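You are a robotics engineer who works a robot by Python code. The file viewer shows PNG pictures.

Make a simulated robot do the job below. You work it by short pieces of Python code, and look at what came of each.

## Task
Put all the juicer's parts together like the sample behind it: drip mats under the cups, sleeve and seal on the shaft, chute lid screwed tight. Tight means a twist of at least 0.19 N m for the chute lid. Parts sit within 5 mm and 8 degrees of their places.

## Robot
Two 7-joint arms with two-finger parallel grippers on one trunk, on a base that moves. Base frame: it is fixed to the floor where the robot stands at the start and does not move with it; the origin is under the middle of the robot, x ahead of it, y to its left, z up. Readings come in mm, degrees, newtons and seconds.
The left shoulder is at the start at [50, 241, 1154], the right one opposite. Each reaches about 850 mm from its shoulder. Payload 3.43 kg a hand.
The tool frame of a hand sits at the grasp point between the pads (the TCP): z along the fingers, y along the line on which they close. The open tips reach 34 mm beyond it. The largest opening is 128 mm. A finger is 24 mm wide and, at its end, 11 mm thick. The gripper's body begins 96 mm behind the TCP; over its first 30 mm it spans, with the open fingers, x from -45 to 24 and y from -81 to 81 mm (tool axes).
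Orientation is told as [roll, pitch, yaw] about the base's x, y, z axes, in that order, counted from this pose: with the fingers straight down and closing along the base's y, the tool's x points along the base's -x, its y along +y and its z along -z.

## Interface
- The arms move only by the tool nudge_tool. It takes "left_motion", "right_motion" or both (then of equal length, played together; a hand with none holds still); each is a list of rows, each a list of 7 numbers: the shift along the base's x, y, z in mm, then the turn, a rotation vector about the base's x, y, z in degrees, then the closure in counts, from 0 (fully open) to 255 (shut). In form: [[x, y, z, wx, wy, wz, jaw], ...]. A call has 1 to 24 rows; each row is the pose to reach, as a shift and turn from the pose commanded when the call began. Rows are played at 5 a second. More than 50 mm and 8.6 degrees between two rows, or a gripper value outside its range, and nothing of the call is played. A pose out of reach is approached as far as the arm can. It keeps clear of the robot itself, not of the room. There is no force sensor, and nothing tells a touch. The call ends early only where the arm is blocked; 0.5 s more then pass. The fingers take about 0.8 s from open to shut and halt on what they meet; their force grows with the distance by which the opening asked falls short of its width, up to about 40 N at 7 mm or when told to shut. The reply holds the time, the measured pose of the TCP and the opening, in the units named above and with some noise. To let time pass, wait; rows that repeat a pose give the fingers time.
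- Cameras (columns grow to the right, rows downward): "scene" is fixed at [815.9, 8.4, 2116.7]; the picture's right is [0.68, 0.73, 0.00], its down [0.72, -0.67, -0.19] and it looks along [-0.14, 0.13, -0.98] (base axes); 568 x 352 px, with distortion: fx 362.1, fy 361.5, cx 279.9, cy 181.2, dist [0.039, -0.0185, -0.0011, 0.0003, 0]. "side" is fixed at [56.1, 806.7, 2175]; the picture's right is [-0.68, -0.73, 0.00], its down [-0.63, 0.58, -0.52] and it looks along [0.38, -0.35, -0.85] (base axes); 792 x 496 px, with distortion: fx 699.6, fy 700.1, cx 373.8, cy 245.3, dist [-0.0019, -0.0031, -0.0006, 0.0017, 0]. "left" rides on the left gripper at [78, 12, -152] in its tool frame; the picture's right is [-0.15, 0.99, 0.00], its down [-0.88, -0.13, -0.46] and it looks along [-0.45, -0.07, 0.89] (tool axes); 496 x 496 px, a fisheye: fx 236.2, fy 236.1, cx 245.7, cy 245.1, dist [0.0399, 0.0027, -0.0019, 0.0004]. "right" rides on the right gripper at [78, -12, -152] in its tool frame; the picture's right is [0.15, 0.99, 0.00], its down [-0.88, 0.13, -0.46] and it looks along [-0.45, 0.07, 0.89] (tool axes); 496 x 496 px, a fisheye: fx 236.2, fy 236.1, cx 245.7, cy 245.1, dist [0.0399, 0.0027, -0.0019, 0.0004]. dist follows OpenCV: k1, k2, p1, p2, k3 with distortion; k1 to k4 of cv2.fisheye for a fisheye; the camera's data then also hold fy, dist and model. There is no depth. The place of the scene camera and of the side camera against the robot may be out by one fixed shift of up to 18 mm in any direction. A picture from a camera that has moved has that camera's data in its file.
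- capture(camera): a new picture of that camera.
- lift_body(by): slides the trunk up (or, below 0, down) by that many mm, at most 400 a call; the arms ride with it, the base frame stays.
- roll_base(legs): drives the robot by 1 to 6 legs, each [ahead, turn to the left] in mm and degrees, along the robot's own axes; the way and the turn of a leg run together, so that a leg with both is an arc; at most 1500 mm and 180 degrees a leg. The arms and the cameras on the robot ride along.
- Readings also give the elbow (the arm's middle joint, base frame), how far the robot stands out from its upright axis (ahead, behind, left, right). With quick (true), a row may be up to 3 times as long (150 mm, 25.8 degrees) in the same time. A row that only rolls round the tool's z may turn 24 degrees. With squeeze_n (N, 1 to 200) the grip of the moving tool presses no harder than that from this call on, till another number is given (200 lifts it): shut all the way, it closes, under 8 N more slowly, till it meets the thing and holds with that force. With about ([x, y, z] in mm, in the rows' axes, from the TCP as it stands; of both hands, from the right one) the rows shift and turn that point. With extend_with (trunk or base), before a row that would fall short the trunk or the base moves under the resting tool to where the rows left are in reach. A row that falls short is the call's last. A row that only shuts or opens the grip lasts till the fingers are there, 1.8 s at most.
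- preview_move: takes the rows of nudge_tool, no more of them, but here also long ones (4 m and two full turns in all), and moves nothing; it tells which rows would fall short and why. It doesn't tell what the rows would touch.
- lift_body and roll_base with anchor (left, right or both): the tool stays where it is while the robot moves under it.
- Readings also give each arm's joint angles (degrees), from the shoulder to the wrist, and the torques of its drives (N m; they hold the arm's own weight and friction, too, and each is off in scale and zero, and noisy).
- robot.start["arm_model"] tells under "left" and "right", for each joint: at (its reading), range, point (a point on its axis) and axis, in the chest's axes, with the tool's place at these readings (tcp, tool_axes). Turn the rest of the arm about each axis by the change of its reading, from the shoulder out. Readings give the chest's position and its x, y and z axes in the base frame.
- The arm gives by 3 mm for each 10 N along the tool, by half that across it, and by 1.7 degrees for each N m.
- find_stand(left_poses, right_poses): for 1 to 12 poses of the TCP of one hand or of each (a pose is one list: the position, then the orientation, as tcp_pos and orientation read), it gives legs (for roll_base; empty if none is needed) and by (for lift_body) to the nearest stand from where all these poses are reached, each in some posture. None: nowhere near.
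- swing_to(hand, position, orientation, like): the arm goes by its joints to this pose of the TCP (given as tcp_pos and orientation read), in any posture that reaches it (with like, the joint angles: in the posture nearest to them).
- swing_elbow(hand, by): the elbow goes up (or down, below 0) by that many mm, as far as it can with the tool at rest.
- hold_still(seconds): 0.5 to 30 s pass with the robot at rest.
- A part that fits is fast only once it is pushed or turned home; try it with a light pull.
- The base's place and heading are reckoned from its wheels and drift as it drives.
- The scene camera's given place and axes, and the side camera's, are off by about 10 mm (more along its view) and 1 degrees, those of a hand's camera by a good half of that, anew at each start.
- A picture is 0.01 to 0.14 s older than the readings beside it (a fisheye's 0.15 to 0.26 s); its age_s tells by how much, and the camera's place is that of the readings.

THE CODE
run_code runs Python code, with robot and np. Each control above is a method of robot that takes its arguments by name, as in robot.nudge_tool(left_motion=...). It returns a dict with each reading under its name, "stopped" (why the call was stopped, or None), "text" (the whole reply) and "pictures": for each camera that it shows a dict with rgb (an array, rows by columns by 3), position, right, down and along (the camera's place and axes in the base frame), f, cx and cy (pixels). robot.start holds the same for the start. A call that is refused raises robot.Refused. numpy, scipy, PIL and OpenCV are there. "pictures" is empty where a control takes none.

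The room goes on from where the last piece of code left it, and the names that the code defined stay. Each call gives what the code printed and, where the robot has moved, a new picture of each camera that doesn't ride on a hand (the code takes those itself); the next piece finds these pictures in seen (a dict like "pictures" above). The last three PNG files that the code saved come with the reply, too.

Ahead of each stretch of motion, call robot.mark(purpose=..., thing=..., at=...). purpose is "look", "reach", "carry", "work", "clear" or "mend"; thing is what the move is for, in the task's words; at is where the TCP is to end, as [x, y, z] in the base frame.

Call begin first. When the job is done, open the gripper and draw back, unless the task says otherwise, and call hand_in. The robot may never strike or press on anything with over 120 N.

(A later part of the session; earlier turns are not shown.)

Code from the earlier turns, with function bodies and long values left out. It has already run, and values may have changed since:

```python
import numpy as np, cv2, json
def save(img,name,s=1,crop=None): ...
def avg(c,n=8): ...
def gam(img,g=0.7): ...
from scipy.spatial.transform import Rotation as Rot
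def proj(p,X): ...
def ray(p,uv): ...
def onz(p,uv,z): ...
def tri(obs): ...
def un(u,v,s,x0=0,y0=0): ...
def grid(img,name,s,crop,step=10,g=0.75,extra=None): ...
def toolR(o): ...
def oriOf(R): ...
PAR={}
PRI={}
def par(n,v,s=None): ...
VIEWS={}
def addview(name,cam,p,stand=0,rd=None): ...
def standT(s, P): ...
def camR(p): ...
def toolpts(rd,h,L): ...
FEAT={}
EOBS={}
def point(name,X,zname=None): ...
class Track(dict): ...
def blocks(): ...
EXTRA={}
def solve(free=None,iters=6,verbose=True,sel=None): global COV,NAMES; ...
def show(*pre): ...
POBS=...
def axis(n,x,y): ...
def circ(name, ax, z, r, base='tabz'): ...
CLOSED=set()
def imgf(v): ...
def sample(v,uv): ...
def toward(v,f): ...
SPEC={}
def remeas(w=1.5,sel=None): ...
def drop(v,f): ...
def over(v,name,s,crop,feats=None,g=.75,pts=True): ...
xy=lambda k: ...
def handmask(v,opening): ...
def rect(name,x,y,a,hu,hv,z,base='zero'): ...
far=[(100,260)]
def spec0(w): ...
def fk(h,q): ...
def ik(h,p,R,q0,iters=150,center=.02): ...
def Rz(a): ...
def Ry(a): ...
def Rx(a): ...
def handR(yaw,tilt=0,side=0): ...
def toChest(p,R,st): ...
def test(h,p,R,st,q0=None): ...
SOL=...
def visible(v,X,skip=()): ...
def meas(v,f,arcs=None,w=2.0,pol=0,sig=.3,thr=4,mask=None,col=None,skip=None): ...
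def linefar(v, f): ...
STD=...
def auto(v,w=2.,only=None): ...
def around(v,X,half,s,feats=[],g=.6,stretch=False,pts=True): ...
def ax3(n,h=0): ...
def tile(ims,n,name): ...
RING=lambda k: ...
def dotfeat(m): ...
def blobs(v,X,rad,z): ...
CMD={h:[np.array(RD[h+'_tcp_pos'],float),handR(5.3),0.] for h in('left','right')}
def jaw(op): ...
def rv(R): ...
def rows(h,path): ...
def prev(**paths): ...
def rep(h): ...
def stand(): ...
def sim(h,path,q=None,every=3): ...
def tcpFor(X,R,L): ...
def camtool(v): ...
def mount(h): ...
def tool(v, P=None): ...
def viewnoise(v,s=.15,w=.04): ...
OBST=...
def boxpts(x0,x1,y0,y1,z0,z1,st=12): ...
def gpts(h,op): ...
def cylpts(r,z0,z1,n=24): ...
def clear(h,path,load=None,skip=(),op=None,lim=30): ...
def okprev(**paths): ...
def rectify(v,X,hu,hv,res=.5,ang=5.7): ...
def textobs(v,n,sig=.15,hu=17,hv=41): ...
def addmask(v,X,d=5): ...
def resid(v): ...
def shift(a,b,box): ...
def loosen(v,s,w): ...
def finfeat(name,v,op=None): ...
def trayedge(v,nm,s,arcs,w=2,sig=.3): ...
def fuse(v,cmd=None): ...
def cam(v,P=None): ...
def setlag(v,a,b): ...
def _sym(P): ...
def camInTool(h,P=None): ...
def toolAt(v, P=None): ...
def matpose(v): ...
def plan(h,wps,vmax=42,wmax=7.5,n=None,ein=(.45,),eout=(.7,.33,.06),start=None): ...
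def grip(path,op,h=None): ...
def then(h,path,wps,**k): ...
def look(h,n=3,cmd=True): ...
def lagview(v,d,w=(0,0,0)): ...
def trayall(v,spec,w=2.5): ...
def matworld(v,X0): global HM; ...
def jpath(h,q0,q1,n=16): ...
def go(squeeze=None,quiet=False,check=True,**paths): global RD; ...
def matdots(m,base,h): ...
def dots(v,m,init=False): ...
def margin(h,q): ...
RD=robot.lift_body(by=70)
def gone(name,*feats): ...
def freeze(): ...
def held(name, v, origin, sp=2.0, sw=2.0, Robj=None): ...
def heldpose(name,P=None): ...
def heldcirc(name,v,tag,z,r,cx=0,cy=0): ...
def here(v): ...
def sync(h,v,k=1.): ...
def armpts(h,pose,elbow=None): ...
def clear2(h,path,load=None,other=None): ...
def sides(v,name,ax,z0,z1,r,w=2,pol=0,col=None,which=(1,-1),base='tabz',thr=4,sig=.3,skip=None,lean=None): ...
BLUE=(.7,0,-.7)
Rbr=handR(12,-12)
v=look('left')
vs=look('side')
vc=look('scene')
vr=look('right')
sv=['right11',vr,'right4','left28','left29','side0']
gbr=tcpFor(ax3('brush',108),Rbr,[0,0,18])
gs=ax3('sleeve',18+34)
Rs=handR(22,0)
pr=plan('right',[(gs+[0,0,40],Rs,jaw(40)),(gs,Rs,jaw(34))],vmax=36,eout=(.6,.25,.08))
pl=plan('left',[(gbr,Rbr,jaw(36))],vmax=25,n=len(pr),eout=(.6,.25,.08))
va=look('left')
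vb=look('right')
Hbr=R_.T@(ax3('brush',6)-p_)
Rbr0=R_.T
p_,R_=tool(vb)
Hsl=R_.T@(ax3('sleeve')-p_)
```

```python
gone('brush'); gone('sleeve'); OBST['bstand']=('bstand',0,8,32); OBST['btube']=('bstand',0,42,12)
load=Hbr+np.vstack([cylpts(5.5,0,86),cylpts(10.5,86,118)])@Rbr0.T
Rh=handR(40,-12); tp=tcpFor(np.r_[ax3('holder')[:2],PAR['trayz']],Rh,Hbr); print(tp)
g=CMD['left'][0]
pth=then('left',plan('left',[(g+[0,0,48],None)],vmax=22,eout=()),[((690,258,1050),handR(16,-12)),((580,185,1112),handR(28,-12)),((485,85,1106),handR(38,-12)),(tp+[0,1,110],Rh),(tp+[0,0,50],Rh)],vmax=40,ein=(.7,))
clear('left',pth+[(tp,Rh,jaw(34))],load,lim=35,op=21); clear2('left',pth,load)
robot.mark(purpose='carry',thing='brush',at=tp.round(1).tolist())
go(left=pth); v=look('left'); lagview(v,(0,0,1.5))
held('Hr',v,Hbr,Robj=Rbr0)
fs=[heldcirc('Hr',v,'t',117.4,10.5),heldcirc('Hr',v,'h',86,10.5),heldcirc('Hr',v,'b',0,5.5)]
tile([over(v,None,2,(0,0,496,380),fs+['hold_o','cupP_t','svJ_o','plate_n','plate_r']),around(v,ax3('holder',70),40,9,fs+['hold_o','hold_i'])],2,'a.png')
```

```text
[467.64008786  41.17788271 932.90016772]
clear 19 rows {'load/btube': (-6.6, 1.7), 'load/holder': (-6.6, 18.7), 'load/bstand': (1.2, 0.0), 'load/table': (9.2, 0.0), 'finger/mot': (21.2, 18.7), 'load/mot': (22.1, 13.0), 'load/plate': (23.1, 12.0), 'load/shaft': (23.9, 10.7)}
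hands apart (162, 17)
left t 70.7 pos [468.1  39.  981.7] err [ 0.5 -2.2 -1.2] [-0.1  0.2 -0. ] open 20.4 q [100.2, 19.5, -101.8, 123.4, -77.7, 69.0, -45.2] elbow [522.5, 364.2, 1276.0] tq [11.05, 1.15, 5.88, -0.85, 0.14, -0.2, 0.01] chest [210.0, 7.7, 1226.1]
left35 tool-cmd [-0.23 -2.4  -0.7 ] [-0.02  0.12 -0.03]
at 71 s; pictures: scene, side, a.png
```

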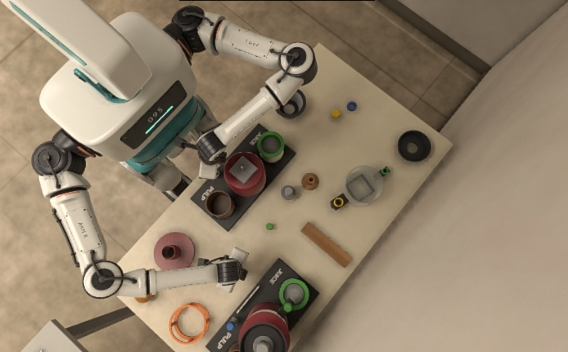

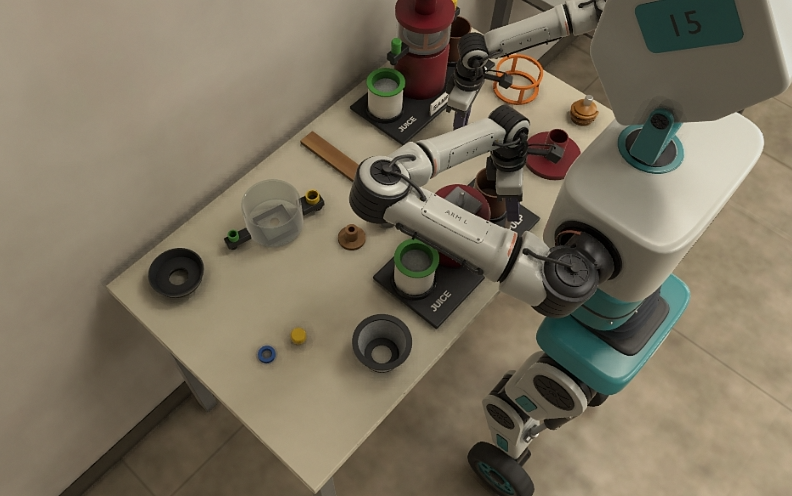

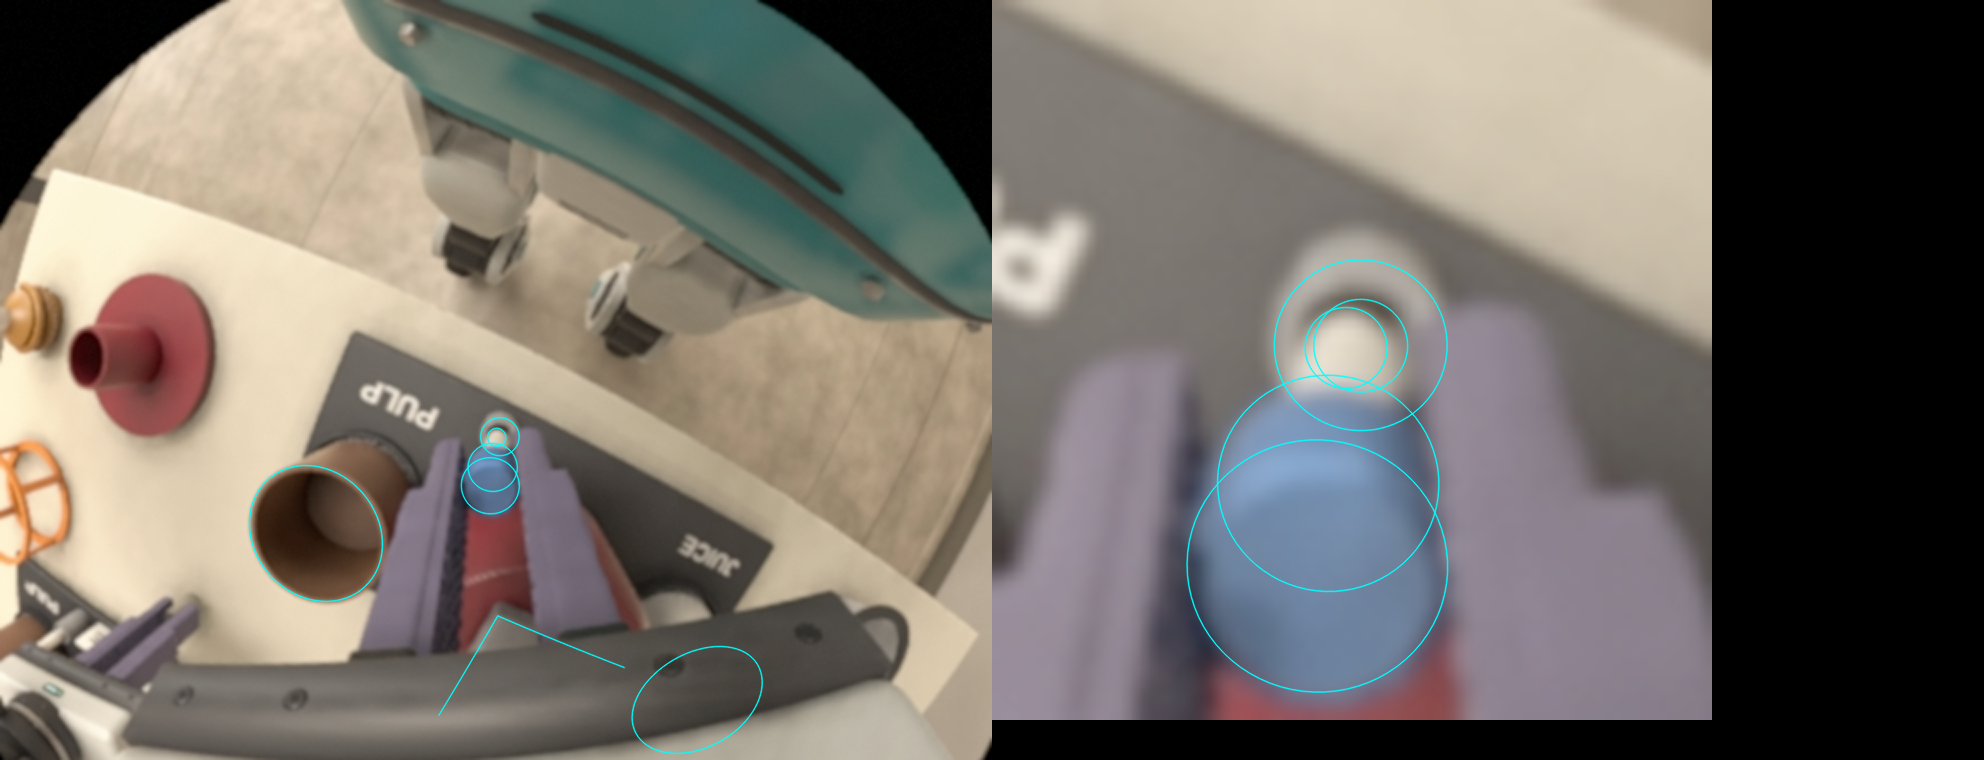

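```python
def nomask(v,fn):
    mk=VIEWS[v].get('mask'); VIEWS[v]['mask']=None; fn(); VIEWS[v]['mask']=mk
def local(v,*names):
    # refit only this picture's pose and the named things
    pre=(v+'_',)+tuple(n+'_' for n in names); solve(free=lambda n:n.startswith(pre),sel=lambda a,f:a==v or any(f.startswith(n) for n in names),verbose=False)
def brushview(v):
    textobs(v,'tP'); textobs(v,'tJ'); trayall(v,{'r':[(.65,.95)],'n':[(.05,.28),(.5,.95)]}); meas(v,'lid_t',[(-60,60)],2,1) if 0 else None
    f=heldcirc('Hr',v,'b',0,'bstem_r'); nomask(v,lambda:meas(v,f,[(-75,75)],2,-1,sig=.4))
    local(v,'Hr'); resid(v); p,R=here(v); o,Ro=heldpose('Hr'); tip=p+R@o; print('tip',tip.round(1),'holder',ax3('holder',PAR['hold_o_h']).round(1),'Hr',o.round(1)); return tip,f
PAR['bstem_r']=5.5; PRI['Hr_hz']=(Hbr[2],.5); PRI['Hr_hx']=(Hbr[0],1.5)
tip,f=brushview(v)
d=ax3('holder',PAR['hold_o_h']+4)-tip; d[:2]*=.8; print(d)
go(left=plan('left',[(CMD['left'][0]+d,None)],vmax=6,eout=(.5,.12)))
v=look('left'); tip,f=brushview(v)
tile([around(v,ax3('holder',55),24,14,[f,'hold_o','hold_i']),around(v,ax3('holder',55),24,14,[])],2,'a.png')
```

```text
tP [0.13 0.01]; tJ [-0.06  0.2 ]; tray.r@left35 29 -0.04 0.05; tray.n@left35 118 -0.05 0.09; Hr.b@left35 9 0.03 0.07; 
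tip [464.9  37.1 862.9] holder [465.   38.9 849.9] Hr [-2.230e+01  1.000e-01  1.174e+02]
[ 0.01979828  1.47670277 -8.91919433]
left t 71.9 pos [467.   41.4 972.4] err [-0.7 -1.3 -1.6] [-0.1  0.2 -0. ] open 20.4 q [99.2, 19.7, -102.9, 123.7, -79.4, 68.3, -45.1] elbow [522.8, 367.9, 1269.1] tq [10.54, -0.36, 5.47, -0.85, 0.13, -0.15, -0.01] chest [210.0, 7.6, 1226.1]
left36 tool-cmd [-1.35 -1.61 -1.52] [-0.05  0.08 -0.02]
tP [-0.04 -0.01]; tJ [-0.13  0.08]; tray.r@left36 30 0.01 0.06; tray.n@left36 120 0.0 0.16; Hr.b@left36 9 0.03 0.11; 
tip [464.8  39.1 853. ] holder [465.   38.9 849.9] Hr [-2.230e+01 -1.000e-01  1.174e+02]
at 72 s; pictures: scene, side, a.png
```

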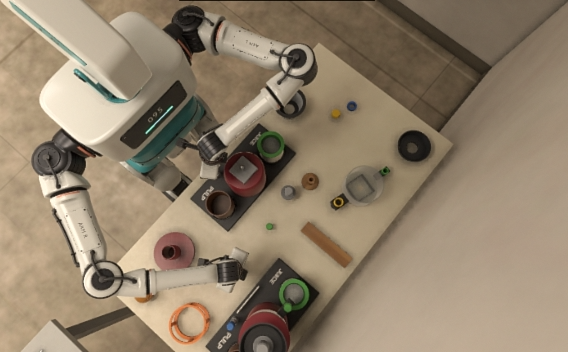

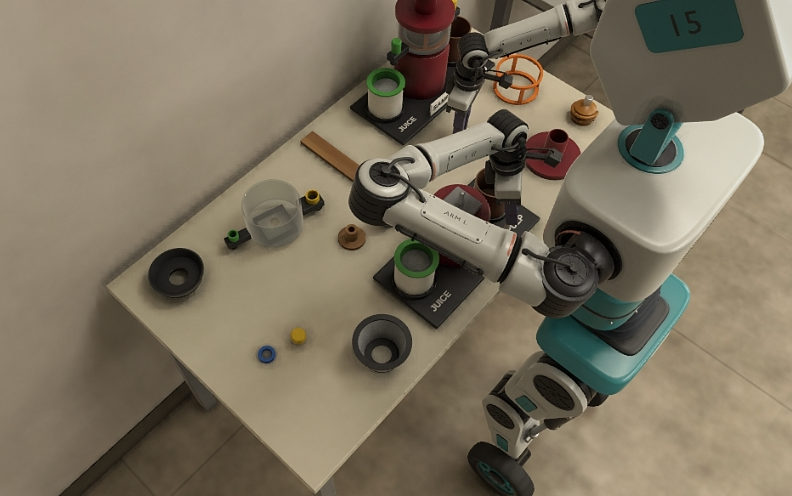

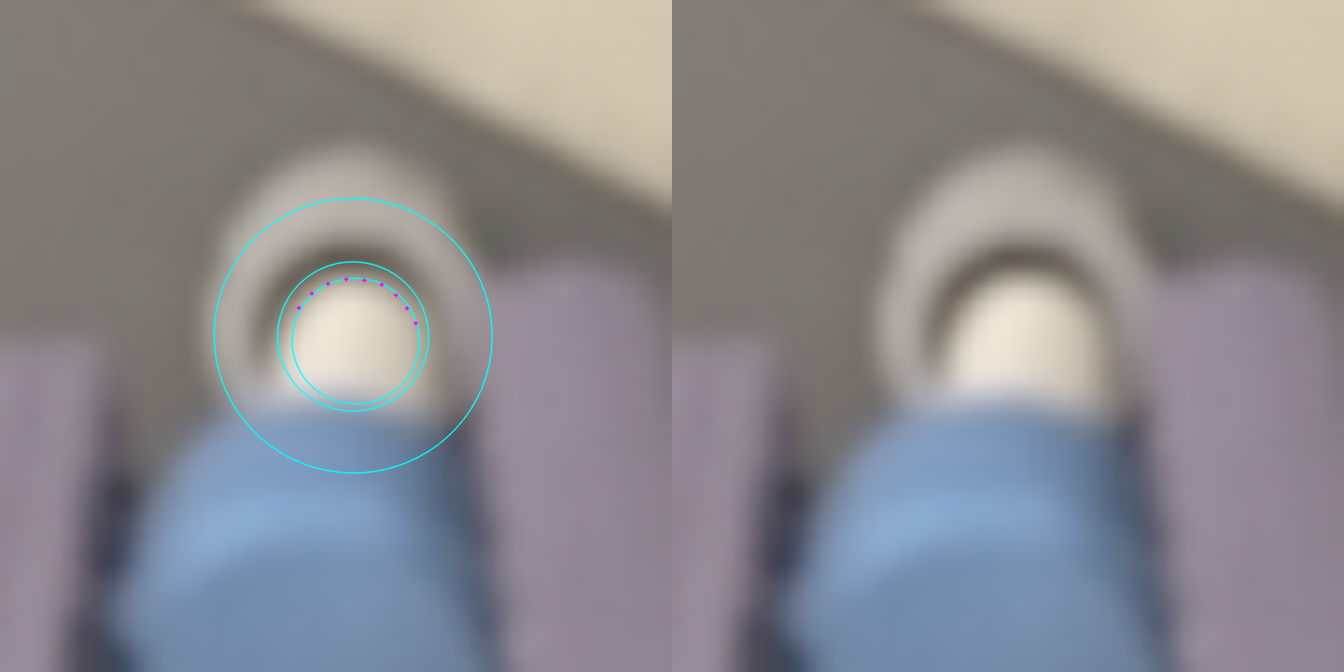

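```python
c0=CMD['left'][0].copy()
go(left=plan('left',[(c0+[0,0,-8],None),(c0+[0,0,-33],None)],vmax=8,eout=(.6,)))
e=RD['left_tcp_pos'][2]-CMD['left'][0][2]+1.5; print(e)
if e<2:
    go(left=plan('left',[(c0+[0,0,-40.5],None)],vmax=6,ein=(),eout=(.4,)))
print(FEAT['p_sbrush'](PAR,0), toolpts(RD,'left',heldpose('Hr')[0]))
```

```text
left t 73.4 pos [467.6  40.6 940.1] err [-0.1 -2.1 -0.9] [-0.2 -0.   0. ] open 20.4 q [95.8, 18.9, -106.5, 123.1, -84.8, 65.8, -44.3] elbow [525.8, 363.3, 1251.1] tq [10.62, 0.97, 4.87, 0.22, 0.15, 0.32, -0.07] chest [209.9, 7.6, 1226.1]
0.6190266112453173
left t 74.0 pos [466.6  41.3 933.7] err [-1.1 -1.4  0.2] [-0.1  0.   0. ] open 20.4 q [95.0, 18.6, -107.2, 122.7, -85.8, 65.4, -44.2] elbow [529.3, 359.1, 1246.9] tq [10.72, -0.3, 4.68, -0.23, -0.01, 0.16, 0.0] chest [209.9, 7.7, 1226.2]
[[ 873.15696004 -251.6874134   931.71059961]] [[464.61576185  39.29712295 814.27073476]]
at 74 s; pictures: scene, side
```

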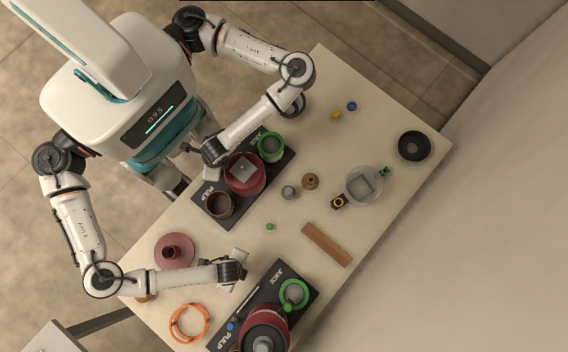

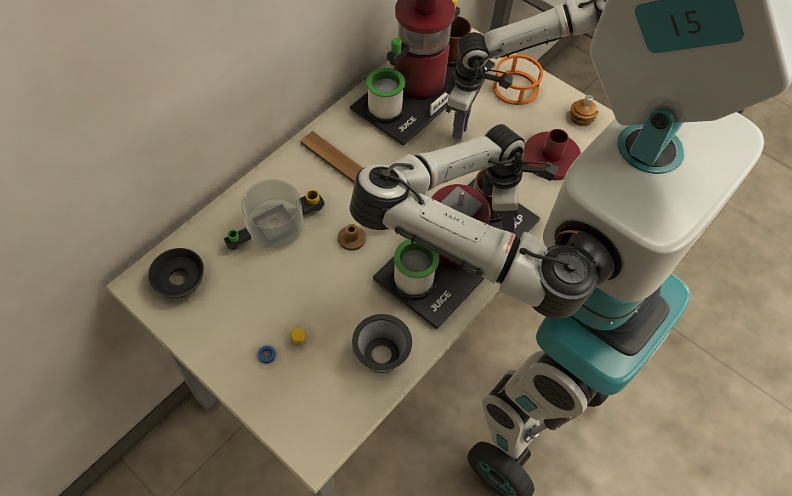

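```python
axis('bowl',861,377); par('bowl_a',79.3,20); par('gsp_d',102,10); par('ysp_d',102,10)
def offcirc(name,ax,d,sgn,z,r,base='tabz'):
    if isinstance(z,str): zn=z
    else: zn=name+'_h'; par(zn,z,20)
    if isinstance(r,str): rn=r
    else: rn=name+'_r'; par(rn,r,10)
    def fn(P,t):
        t=np.atleast_1d(t); a=np.radians(P[ax+'_a']); dd=sgn*P[d]
        return np.c_[P[ax+'_x']+dd*np.cos(a)+P[rn]*np.cos(t),P[ax+'_y']+dd*np.sin(a)+P[rn]*np.sin(t),np.full(len(t),P[base]+P[zn])]
    FEAT[name]=fn; CLOSED.add(name)
print(FEAT['p_gsp'](PAR,0),FEAT['p_ysp'](PAR,0))
G_,Y_=FEAT['p_gsp'](PAR,0)[0],FEAT['p_ysp'](PAR,0)[0]; PAR['bowl_x'],PAR['bowl_y']=(G_+Y_)[:2]/2; PAR['bowl_a']=np.degrees(np.arctan2(*(G_-Y_)[1::-1]))
offcirc('ys_o','bowl','ysp_d',-1,49,16);offcirc('ys_i','bowl','ysp_d',-1,'ys_o_h',12);offcirc('gs_o','bowl','gsp_d',1,'ys_o_h',12);offcirc('gs_i','bowl','gsp_d',1,'ys_o_h',8)
PAR['bowl_t_h']=86;PAR['bowl_t_r']=67; circ('bowl_hole','bowl',14,11)
bw=['side0','scene0','left9','left10','left24','left29']
tile([around(a,ax3('bowl',45),[58,36,80,110,80,80][i],[5,8,3.6,2.6,3.6,3.6][i],['ys_o','ys_i','gs_o','gs_i','bowl_t','bowl_hole'],g=1.2) for i,a in enumerate(bw)],3,'a.png')
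tile([around('side0',ax3('bowl',40),56,8,[],g=1.4),around('left9',ax3('bowl',40),70,6.4,[],g=1.4)],2,'b.png')
```

```text
[[876.69016744 476.46611708 851.742908  ]] [[838.72957124 277.43420878 846.12576524]]
at 74 s; pictures: a.png, b.png
```

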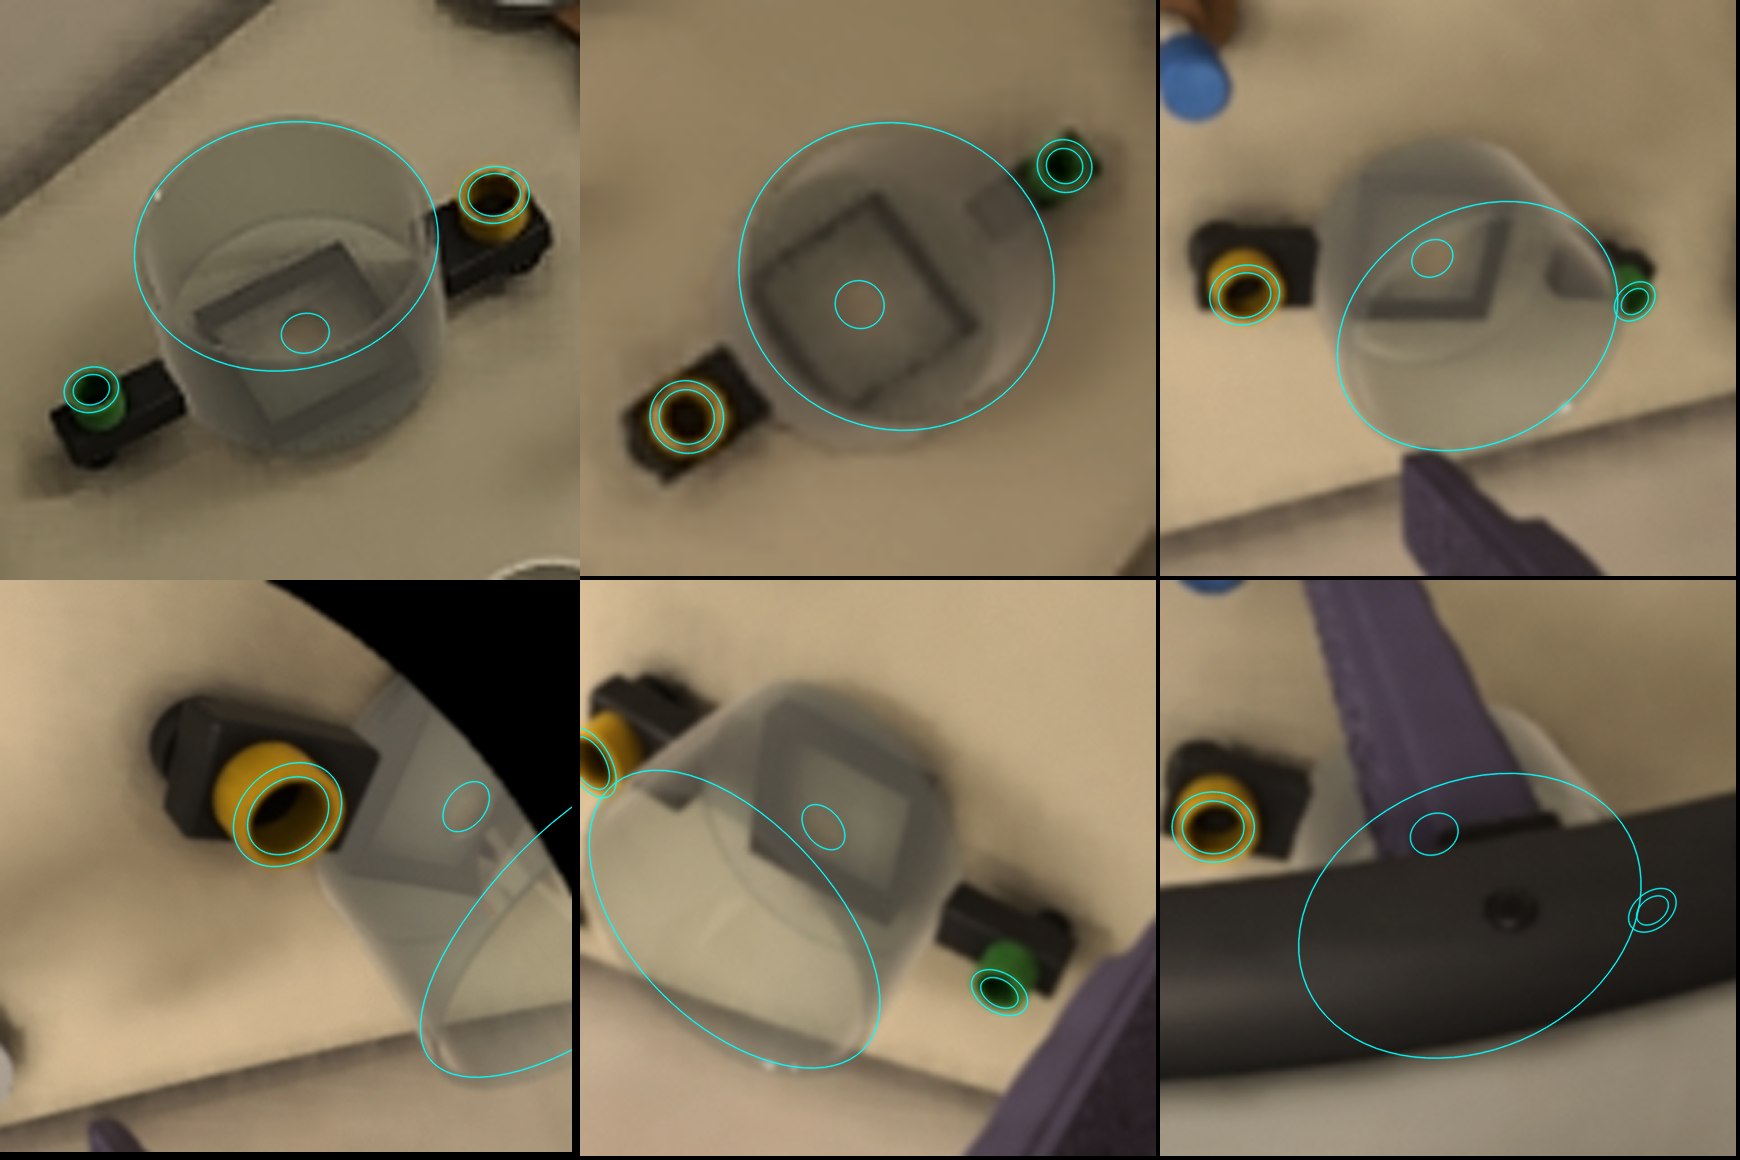

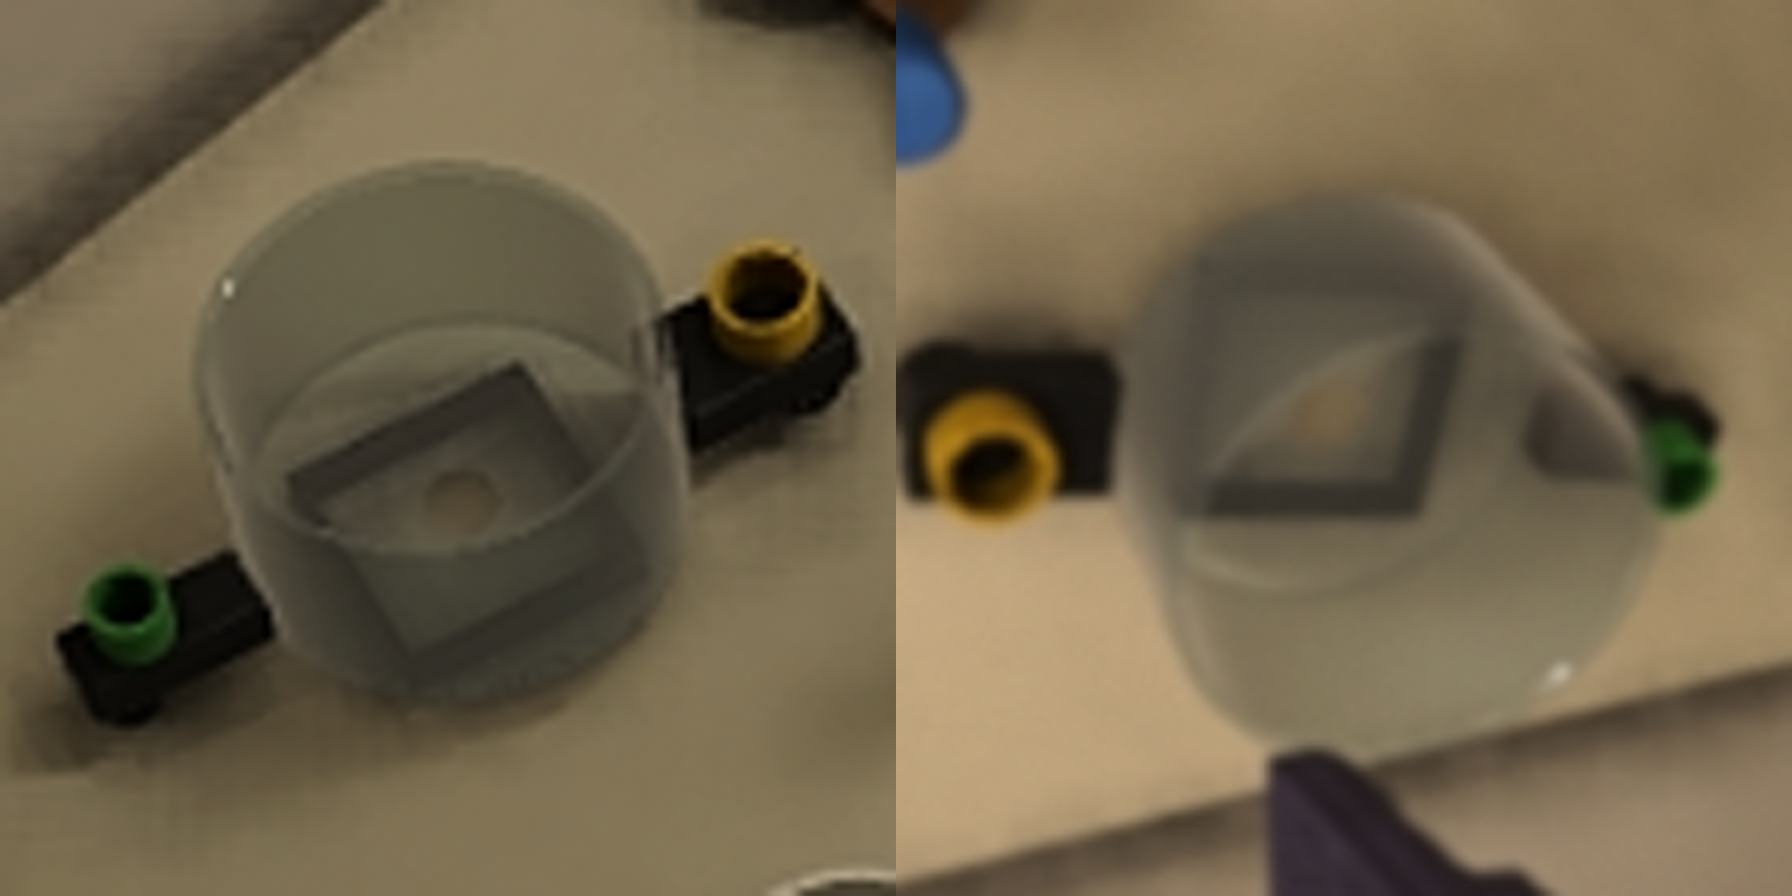

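```python
YEL=(-.5,-.3,.8)
for a in('side0','left9','left10','left29','left14'):
    meas(a,'ys_i',[(-75,75)],2.5,col=(.6,.5,-.3)); meas(a,'ys_o',[(120,240)],2.5,col=YEL)
meas('scene0','ys_i',None,2,col=(.6,.5,-.3))
for a in('side0','left24','left19'): meas(a,'gs_i',[(-80,80)],2.5,col=(0,1,0))
meas('scene0','gs_i',None,2,col=(0,1,0))
meas('side0','bowl_t',[(100,260)],2.5,1,thr=2);meas('side0','bowl_hole',None,2.5,col=(-.7,0,.7),thr=1);meas('left9','bowl_hole',None,2.5,col=(-.7,0,.7),thr=.6,sig=.6)
meas('left10','bowl_t',[(60,150)],3,1,thr=1.5) 
POBS[:]=[o for o in POBS if o[1] not in('p_gsp','p_ysp')]
EXTRA['bowlsym']=lambda P:(P['gsp_d']-P['ysp_d'])/2.
solve(verbose=False);remeas(1.5);solve(verbose=False); show('bowl','gsp_d','ysp_d','ys_','gs_')
OBST['brush']=('holder',0,131,11); SOL['brush2']=('holder',0,131,10)
PAR['gsp_x'],PAR['gsp_y']=FEAT['gs_o'](PAR,[0,np.pi]).mean(0)[:2];PAR['ysp_x'],PAR['ysp_y']=FEAT['ys_o'](PAR,[0,np.pi]).mean(0)[:2]; OBST['bowl']=('bowl',0,89,68)
def dirv(a): return np.array([np.cos(np.radians(a)),np.sin(np.radians(a)),0])
ya=PAR['bowl_a']+15; Rw=handR(ya); gw=ax3('bowl',88)-66*dirv(ya-90); pre=gw+[0,0,58]; print(ya,gw)
c0=CMD['left'][0].copy()
p2=then('left',grip([],36,'left'),[(c0+[0,0,45],None,None),((505,90,1075),handR(50,-8),jaw(34)),((660,240,1040),handR(76,-2),jaw(30)),(pre,Rw,jaw(28))])
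clear('left',p2,lim=30); clear2('left',p2); okprev(left=p2+[(gw,Rw,jaw(28))]); sim('left',p2+[(gw,Rw,jaw(28))],every=20)
robot.mark(purpose='clear',thing='brush',at=(c0+[0,0,45]).round(1).tolist())
go(left=p2[:1],quiet=True)
robot.mark(purpose='reach',thing='bowl',at=gw.round(1).tolist())
go(left=p2[1:])
v=look('left'); lagview(v,(-1.3,-1,1.3))
over(v,'a.png',3,(0,0,496,380),['ys_o','ys_i','gs_o','gs_i','bowl_t','bowl_hole','bstand_t','svJ_o','str_o','hop_t'],g=1.1)
```

```text
bowl_x=857.3(0.4) bowl_y=377.4(0.4) bowl_t_h=89.1(0.4) bowl_t_r=67.0(0.3) bowl_b_r=66.0 bowl_a=79.8(0.1) bowl_hole_h=15.4(0.7) bowl_hole_r=10.3(0.2)
gsp_d=100.7(0.3)
ysp_d=101.3(0.3)
ys_o_h=50.0(0.4) ys_o_r=15.8(0.2) ys_i_r=11.7(0.1)
gs_o_r=12.0 gs_i_r=7.7(0.2)
94.81755154904405 [791.53660722 371.83266343 890.0911723 ]
clear 18 rows {'finger/brush': (-2.1, 0.0), 'finger/mot': (20.3, 0.0), 'finger/bowl': (23.0, 17.7)}
hands apart (154, 0)
0 [468.  43. 933.] [  93   20 -106  123  -87   67  -45] 0.0 elbow [ 527.  365. 1238.]
18 [792. 372. 890.] [ 83  30 -98  47 -86  77 -73] 0.0 elbow [ 501.  413. 1190.]
left t 79.0 pos [792.  371.1 948.5] err [ 0.5 -0.7  0.4] [-0.3 -0.2 -0.2] open 28.0 q [92.8, 30.9, -106.7, 50.8, -78.2, 79.6, -72.1] elbow [500.0, 422.1, 1231.1] tq [17.19, 0.36, 4.53, -1.5, 0.02, -0.03, -0.01] chest [210.0, 7.6, 1225.9]
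left37 tool-cmd [ 0.95 -1.65  0.87] [-0.14 -0.09 -0.11]
at 79 s; pictures: scene, side, a.png
```

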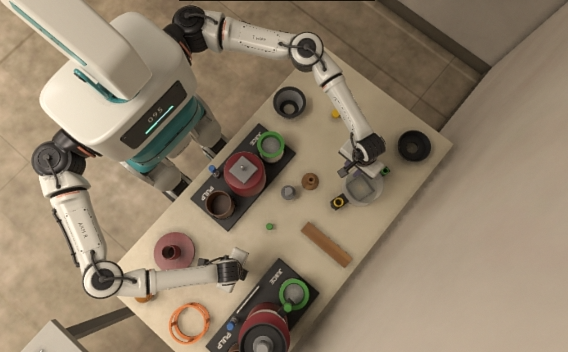

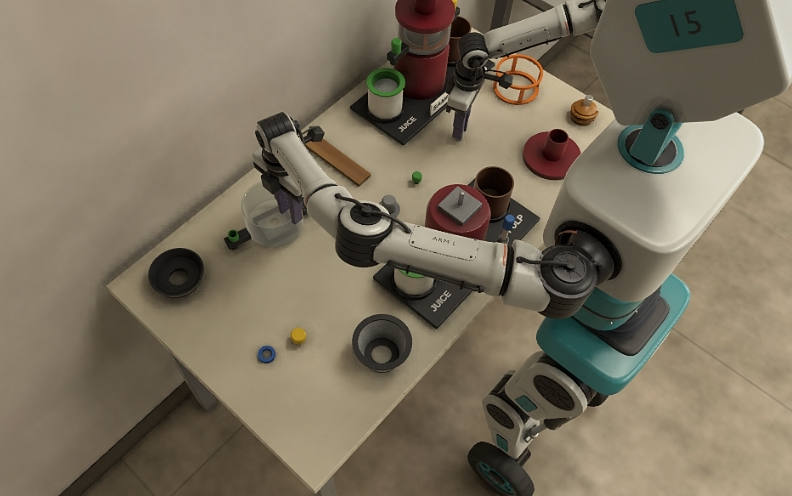

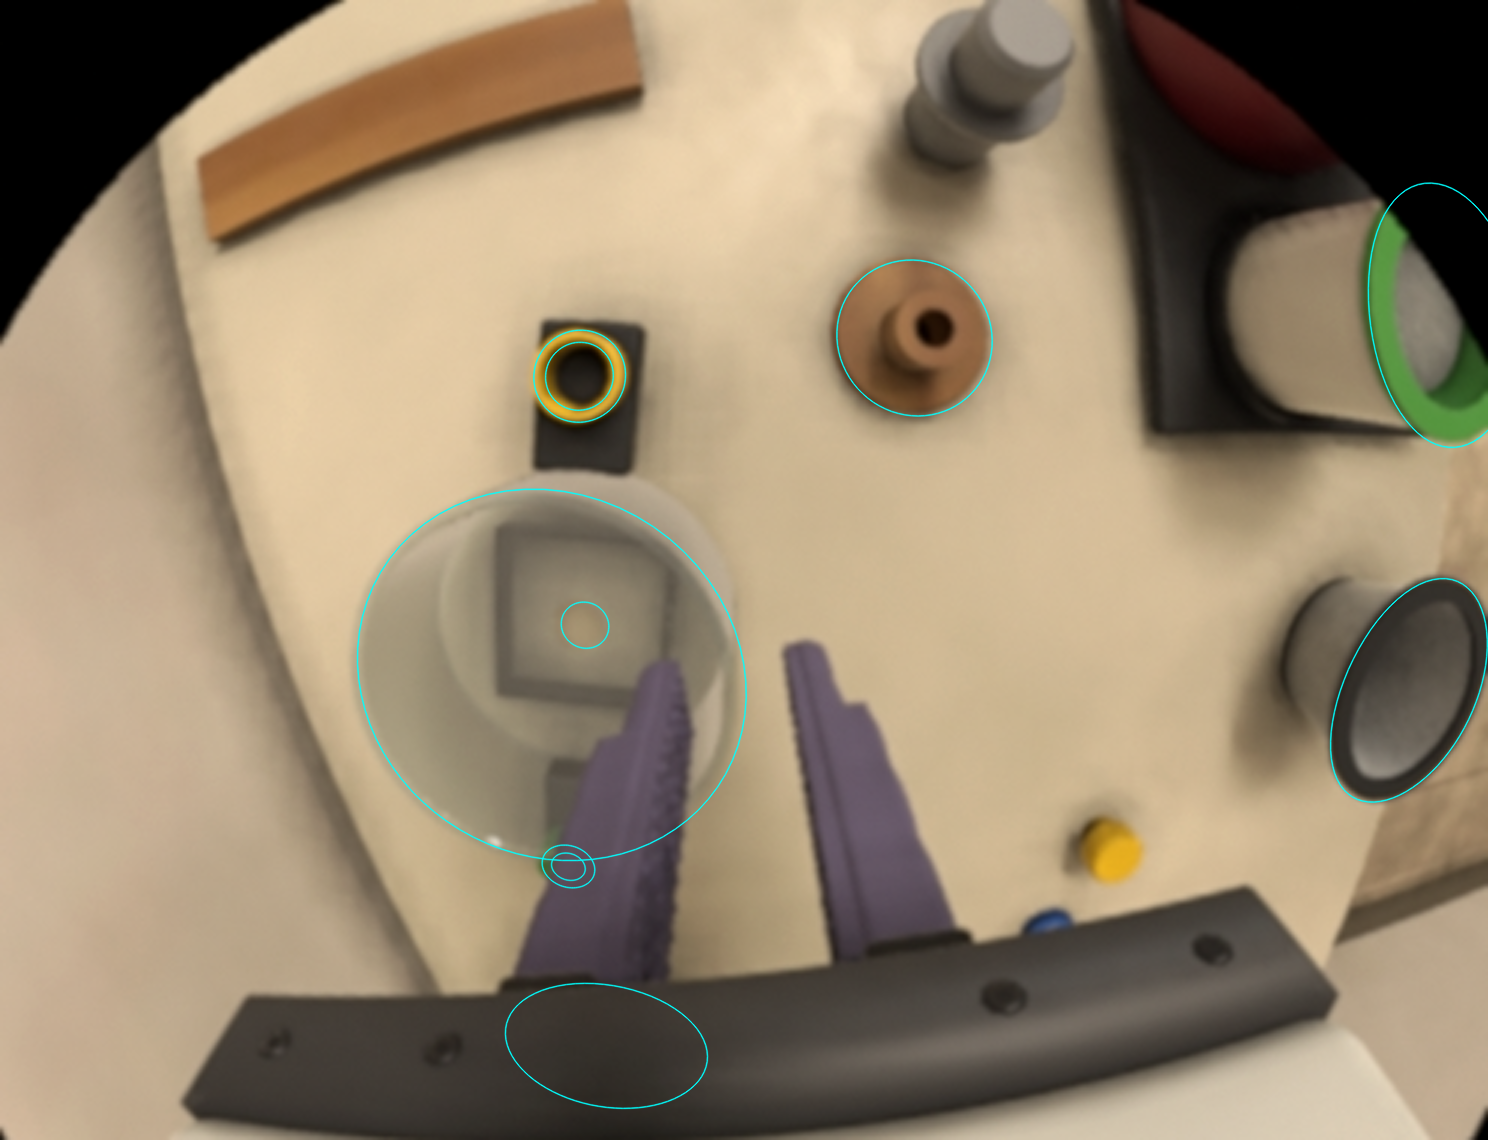

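```python
v37=v
def stretch(im,lo=1,hi=99):
    im=im.astype(float); a=np.percentile(im,lo,axis=(0,1)); b=np.percentile(im,hi,axis=(0,1)); return np.clip((im-a)/(b-a)*255,0,255).astype(np.uint8)
def overS(v,s,crop,feats,lo=2,hi=99,pts=True):
    x0,y0,x1,y1=crop; V=VIEWS[v]; keep=V['p']['rgb']; sub=keep[y0:y1,x0:x1].astype(float); a=np.percentile(sub,lo,axis=(0,1)); b=np.percentile(sub,hi,axis=(0,1))
    V['p']['rgb']=np.clip((keep-a)/(b-a)*255,0,255).astype(np.uint8); im=over(v,None,s,crop,feats,g=1,pts=pts); V['p']['rgb']=keep; return im
def square(name,ax,hw,z,base='tabz'):
    C={'n':((-1,-1),(-1,1)),'l':((-1,1),(1,1)),'f':((1,1),(1,-1)),'r':((1,-1),(-1,-1))}
    for s,(p0,p1) in C.items():
        def fn(P,t,p0=np.array(p0),p1=np.array(p1)):
            t=np.atleast_1d(t)[:,None]; q=np.c_[(p0+(p1-p0)*t)*P[hw],np.zeros(len(t))]
            return q@Rz(P[ax+'_a']-90).T+[P[ax+'_x'],P[ax+'_y'],P[base]+P[z]]
        FEAT[f'{name}_{s}']=fn
par('sk_o',39,3);par('sk_i',35,3);par('sk_h',12,3)
square('skot','bowl','sk_o','sk_h');square('skob','bowl','sk_o','zero');square('skit','bowl','sk_i','sk_h');square('skib','bowl','sk_i','zero')
circ('bowl_i','bowl','bowl_t_h',64);circ('bowl_fl','bowl',16,'bowl_i_r')
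sq=lambda n:[f'{n}_{s}' for s in 'nlfr']
VIEWS[v]['p']['rgb']=avg('left',10)['rgb']; VIEWS[v].pop('f',None)
tile([overS(v,6,(112,150,262,295),[],8,97),overS(v,6,(112,150,262,295),sq('skot')+sq('skib')+['bowl_t','bowl_i','bowl_fl','bowl_hole'],8,97)],2,'a.png')
```

```text
at 79 s; pictures: a.png
```

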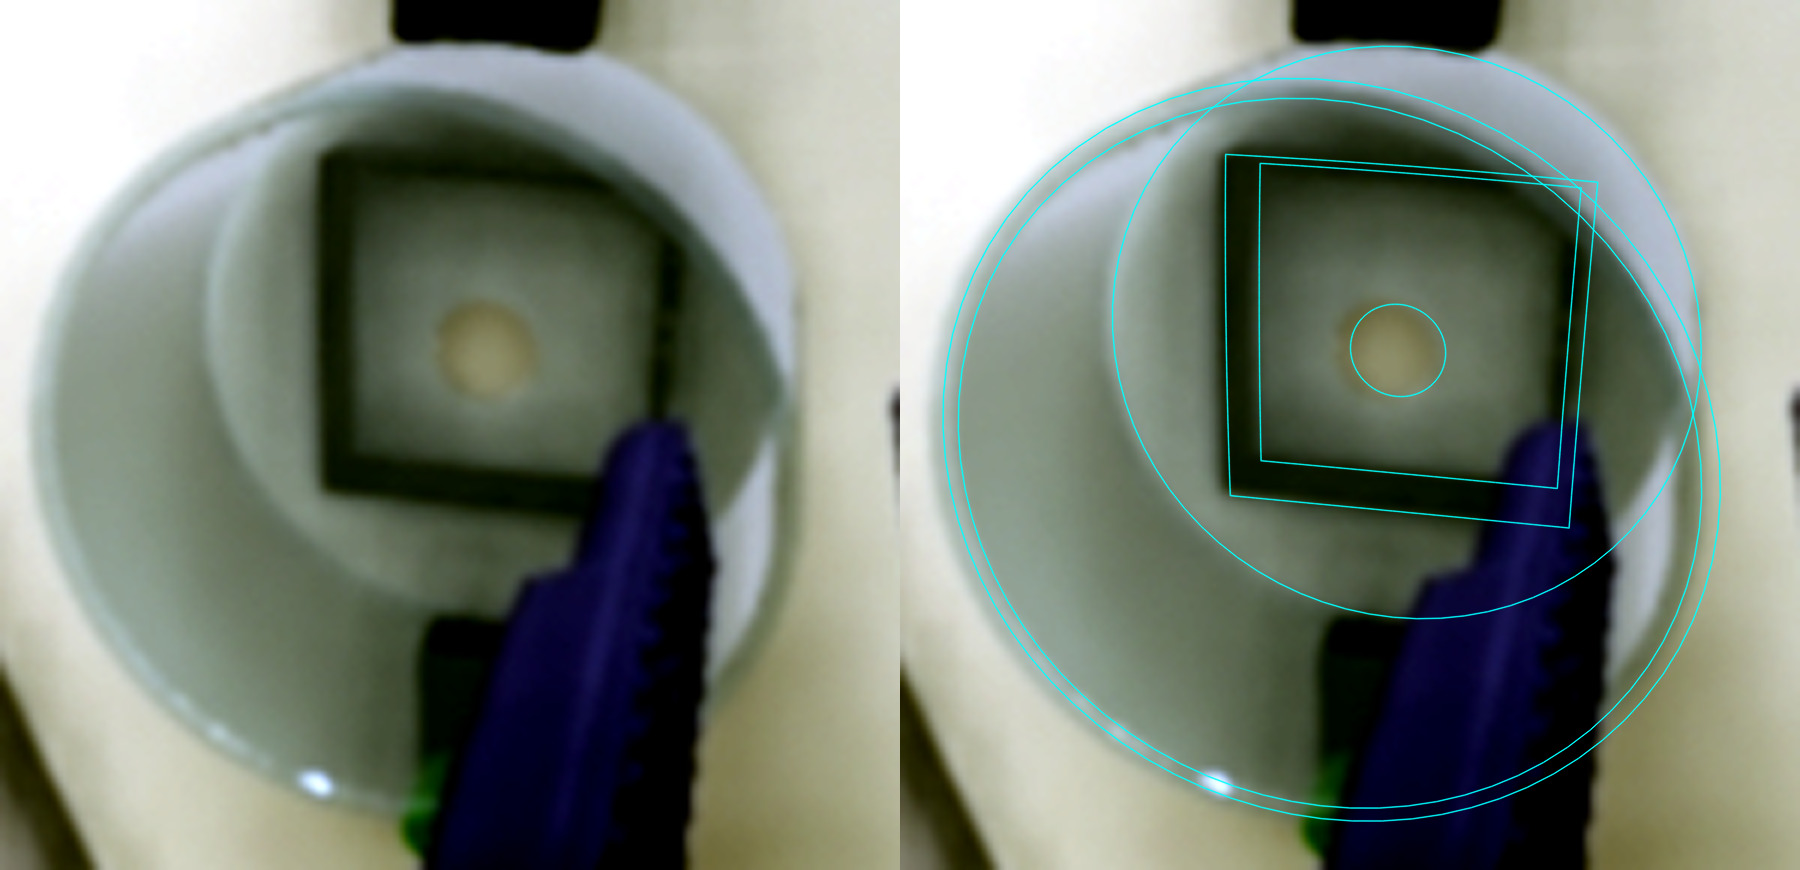

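```python
def linepol(v,f,ax,sgn):
    # polarity for 'brighter away from the axis' (sgn=1) or towards it (-1)
    X=FEAT[f](PAR,[.5,.501]); q=proj(cam(v),X); dd=q[1]-q[0]; n=np.array([-dd[1],dd[0]]); out=X[0]-ax3(ax); out[2]=0
    return sgn*np.sign(n@(proj(cam(v),X[0]+out*.01)[0]-q[0]))
def skirt(v,sides_,w=2.5,arcs={}):
    for s in sides_:
        X=FEAT['skot_'+s](PAR,.5)[0]; out=(X-ax3('bowl'))[:2]; farside=(cam(v)['position'][:2]-X[:2])@out<0
        fo,fi=('skot_'+s,'skib_'+s) if farside else ('skob_'+s,'skit_'+s)
        meas(v,fo,arcs.get(s,[(.15,.85)]),w,linepol(v,fo,'bowl',1),thr=1.5,sig=.4); meas(v,fi,arcs.get(s,[(.15,.85)]),w,linepol(v,fi,'bowl',-1),thr=1.5,sig=.4)
skirt(v,'flr',arcs={'l':[(.45,.9)],'r':[(.1,.6)]}); meas(v,'skib_n',[(.3,.55)],2.5,linepol(v,'skib_n','bowl',-1),thr=1.5,sig=.6) if 0 else None
skirt('left9','lf');skirt('side0','f');skirt('left24','lf')
meas(v,'bowl_hole',None,2.5,col=(-.7,0,.7),thr=.6); meas(v,'ys_o',None,2,col=(-.6,-.5,.3)); meas(v,'ys_i',None,2,col=(.6,.5,-.3)); meas(v,'bstand_t',None,2,1); meas(v,'str_o',w=2,**STD['str_o'])
a0=np.degrees(toward(v,'bowl_t'))
meas(v,'bowl_t',[(-50-a0,60-a0)],3,col=(.7,0,-.7),thr=.6); meas(v,'bowl_t',[(-50-a0,60-a0),(175-a0,195-a0)],3,col=(.7,0,-.7),thr=.6)
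meas(v,'bowl_fl',[(-40-a0,50-a0)],2.5,-1,thr=.8,sig=.5)
for k in list(EOBS):
    if k[1] in('bowl_t',) and k[0]!=v: SPEC[k]['sig']=.8
solve(verbose=False);remeas(1.5);solve(verbose=False); resid(v); show(v,'bowl','gsp_d','ysp_d','ys_','gs_','sk_')
tile([overS(v,5,(112,100,262,295),[f for a,f in EOBS if a==v]+['bowl_i'],8,97),around('left9',ax3('bowl',40),70,6.4,[f for a,f in EOBS if a=='left9'],g=1.4)],2,'a.png')
```

```text
skot_f 33 -0.12 0.07; skib_f 28 0.23 0.16; skot_l 21 -0.26 0.16; skib_l 18 -0.14 0.16; skob_r 18 -0.19 0.47; skit_r 22 0.29 0.32; bowl_hole 41 -0.09 0.46; ys_o 70 -0.05 0.54; ys_i 53 -0.04 0.46; bstand_t 67 -0.09 0.22; str_o 26 -0.05 0.34; bowl_t 87 -0.09 0.54; bowl_fl 57 0.0 0.17; 
left37_dx=-0.5(0.3) left37_wx=0.0(0.0) left37_dy=0.3(0.3) left37_wy=0.0(0.0) left37_dz=-0.3(0.3) left37_wz=0.1(0.0) left37_lag=0.2(0.2)
bowl_x=858.1(0.3) bowl_y=377.7(0.3) bowl_t_h=91.0(0.4) bowl_t_r=66.8(0.2) bowl_b_r=66.0 bowl_a=79.4(0.1) bowl_hole_h=16.6(0.5) bowl_hole_r=10.5(0.1) bowl_i_r=63.4(1.1) bowl_fl_h=17.3(2.3)
gsp_d=100.1(0.2)
ysp_d=101.6(0.2)
ys_o_h=50.8(0.3) ys_o_r=16.1(0.1) ys_i_r=11.5(0.1)
gs_o_r=12.0 gs_i_r=7.8(0.2)
sk_o=39.3(0.2) sk_i=34.4(0.1) sk_h=13.2(0.4)
at 79 s; pictures: a.png
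```

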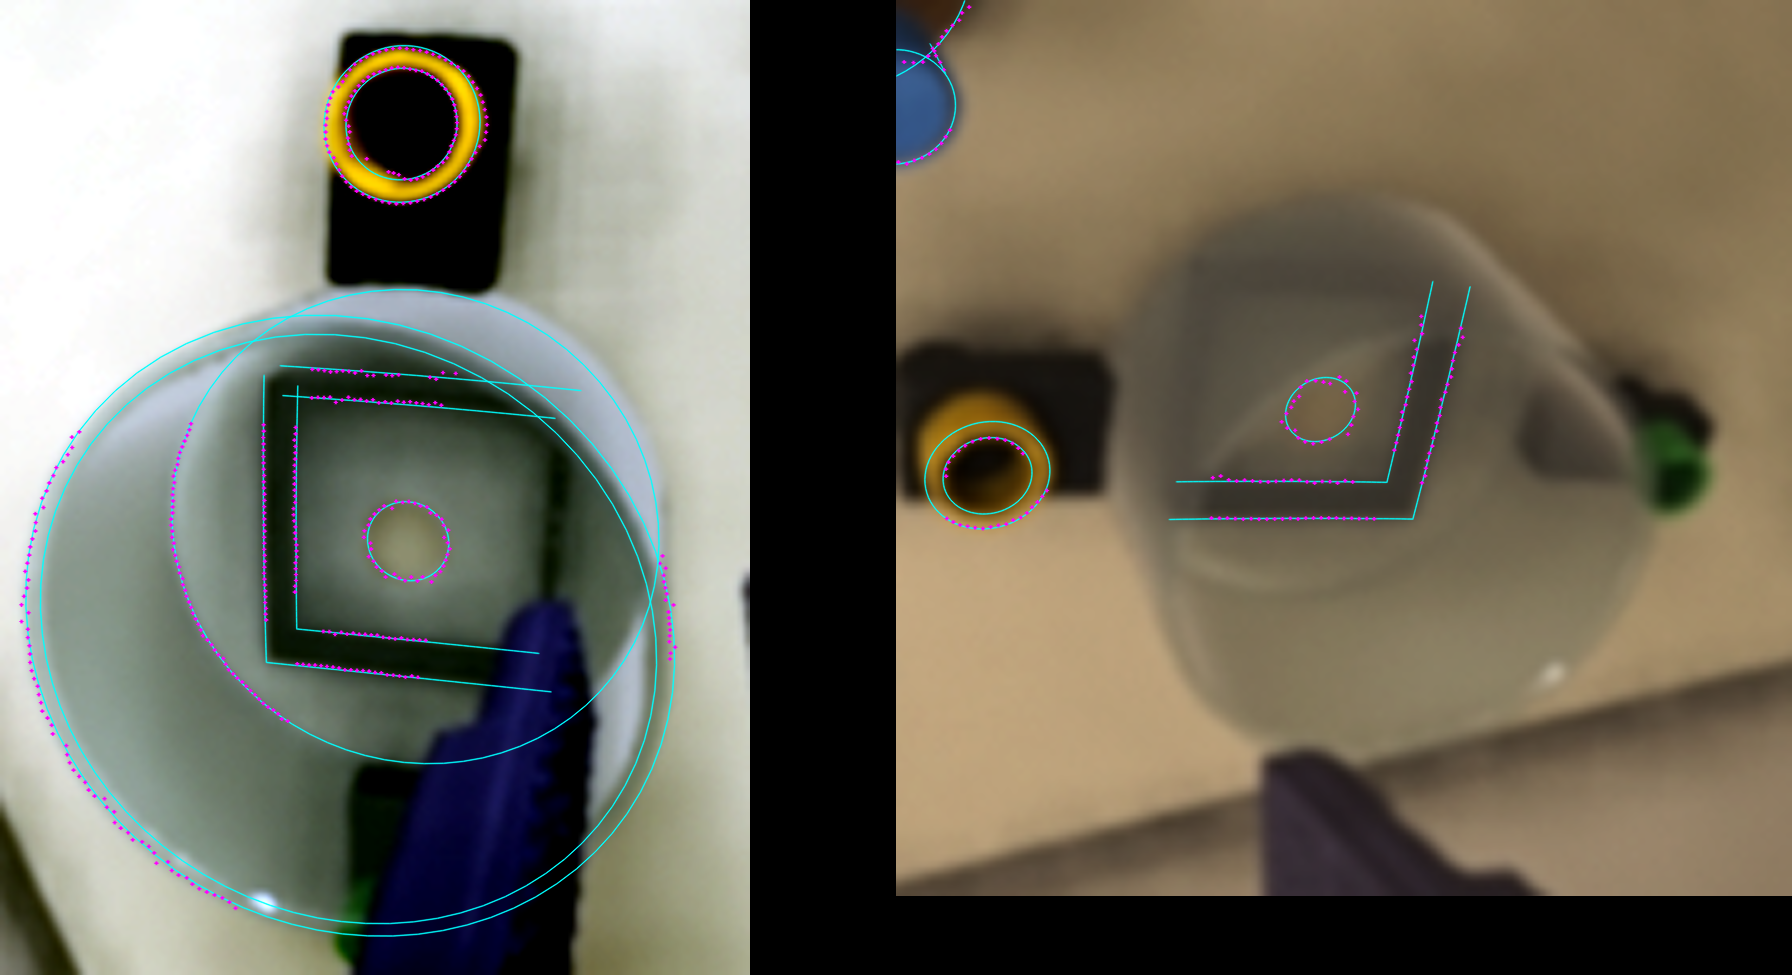

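```python
CMD['left'][0]=CMD['left'][0]+[0,-1.,0]
gw=ax3('bowl',88)-64.6*dirv(ya-90); print(gw)
go(left=grip(plan('left',[(gw+[0,0,30],Rw,jaw(24)),(gw,Rw,jaw(20))],vmax=24,eout=(.6,.2)),0))
va=look('left'); freeze()
over(va,'a.png',4,(60,40,380,340),['ys_o','ys_i','gs_o','bowl_t','bowl_hole','bstand_t']+sq('skot'),g=1.1)
```

```text
[793.72299866 372.24712453 889.68904436]
left t 81.6 pos [793.3 370.5 887.4] err [-0.4 -1.7 -2.3] [-0.2 -0.   0.4] open 4.4 q [86.2, 28.3, -106.9, 46.0, -79.1, 74.3, -73.4] elbow [506.3, 408.9, 1204.4] tq [16.7, 0.42, 4.44, -1.22, 0.24, 0.06, -0.1] chest [210.0, 7.7, 1225.9]
left38 tool-cmd [-0.62 -2.95 -2.35] [-0.09  0.01  0.24]
at 82 s; pictures: scene, side, a.png
```

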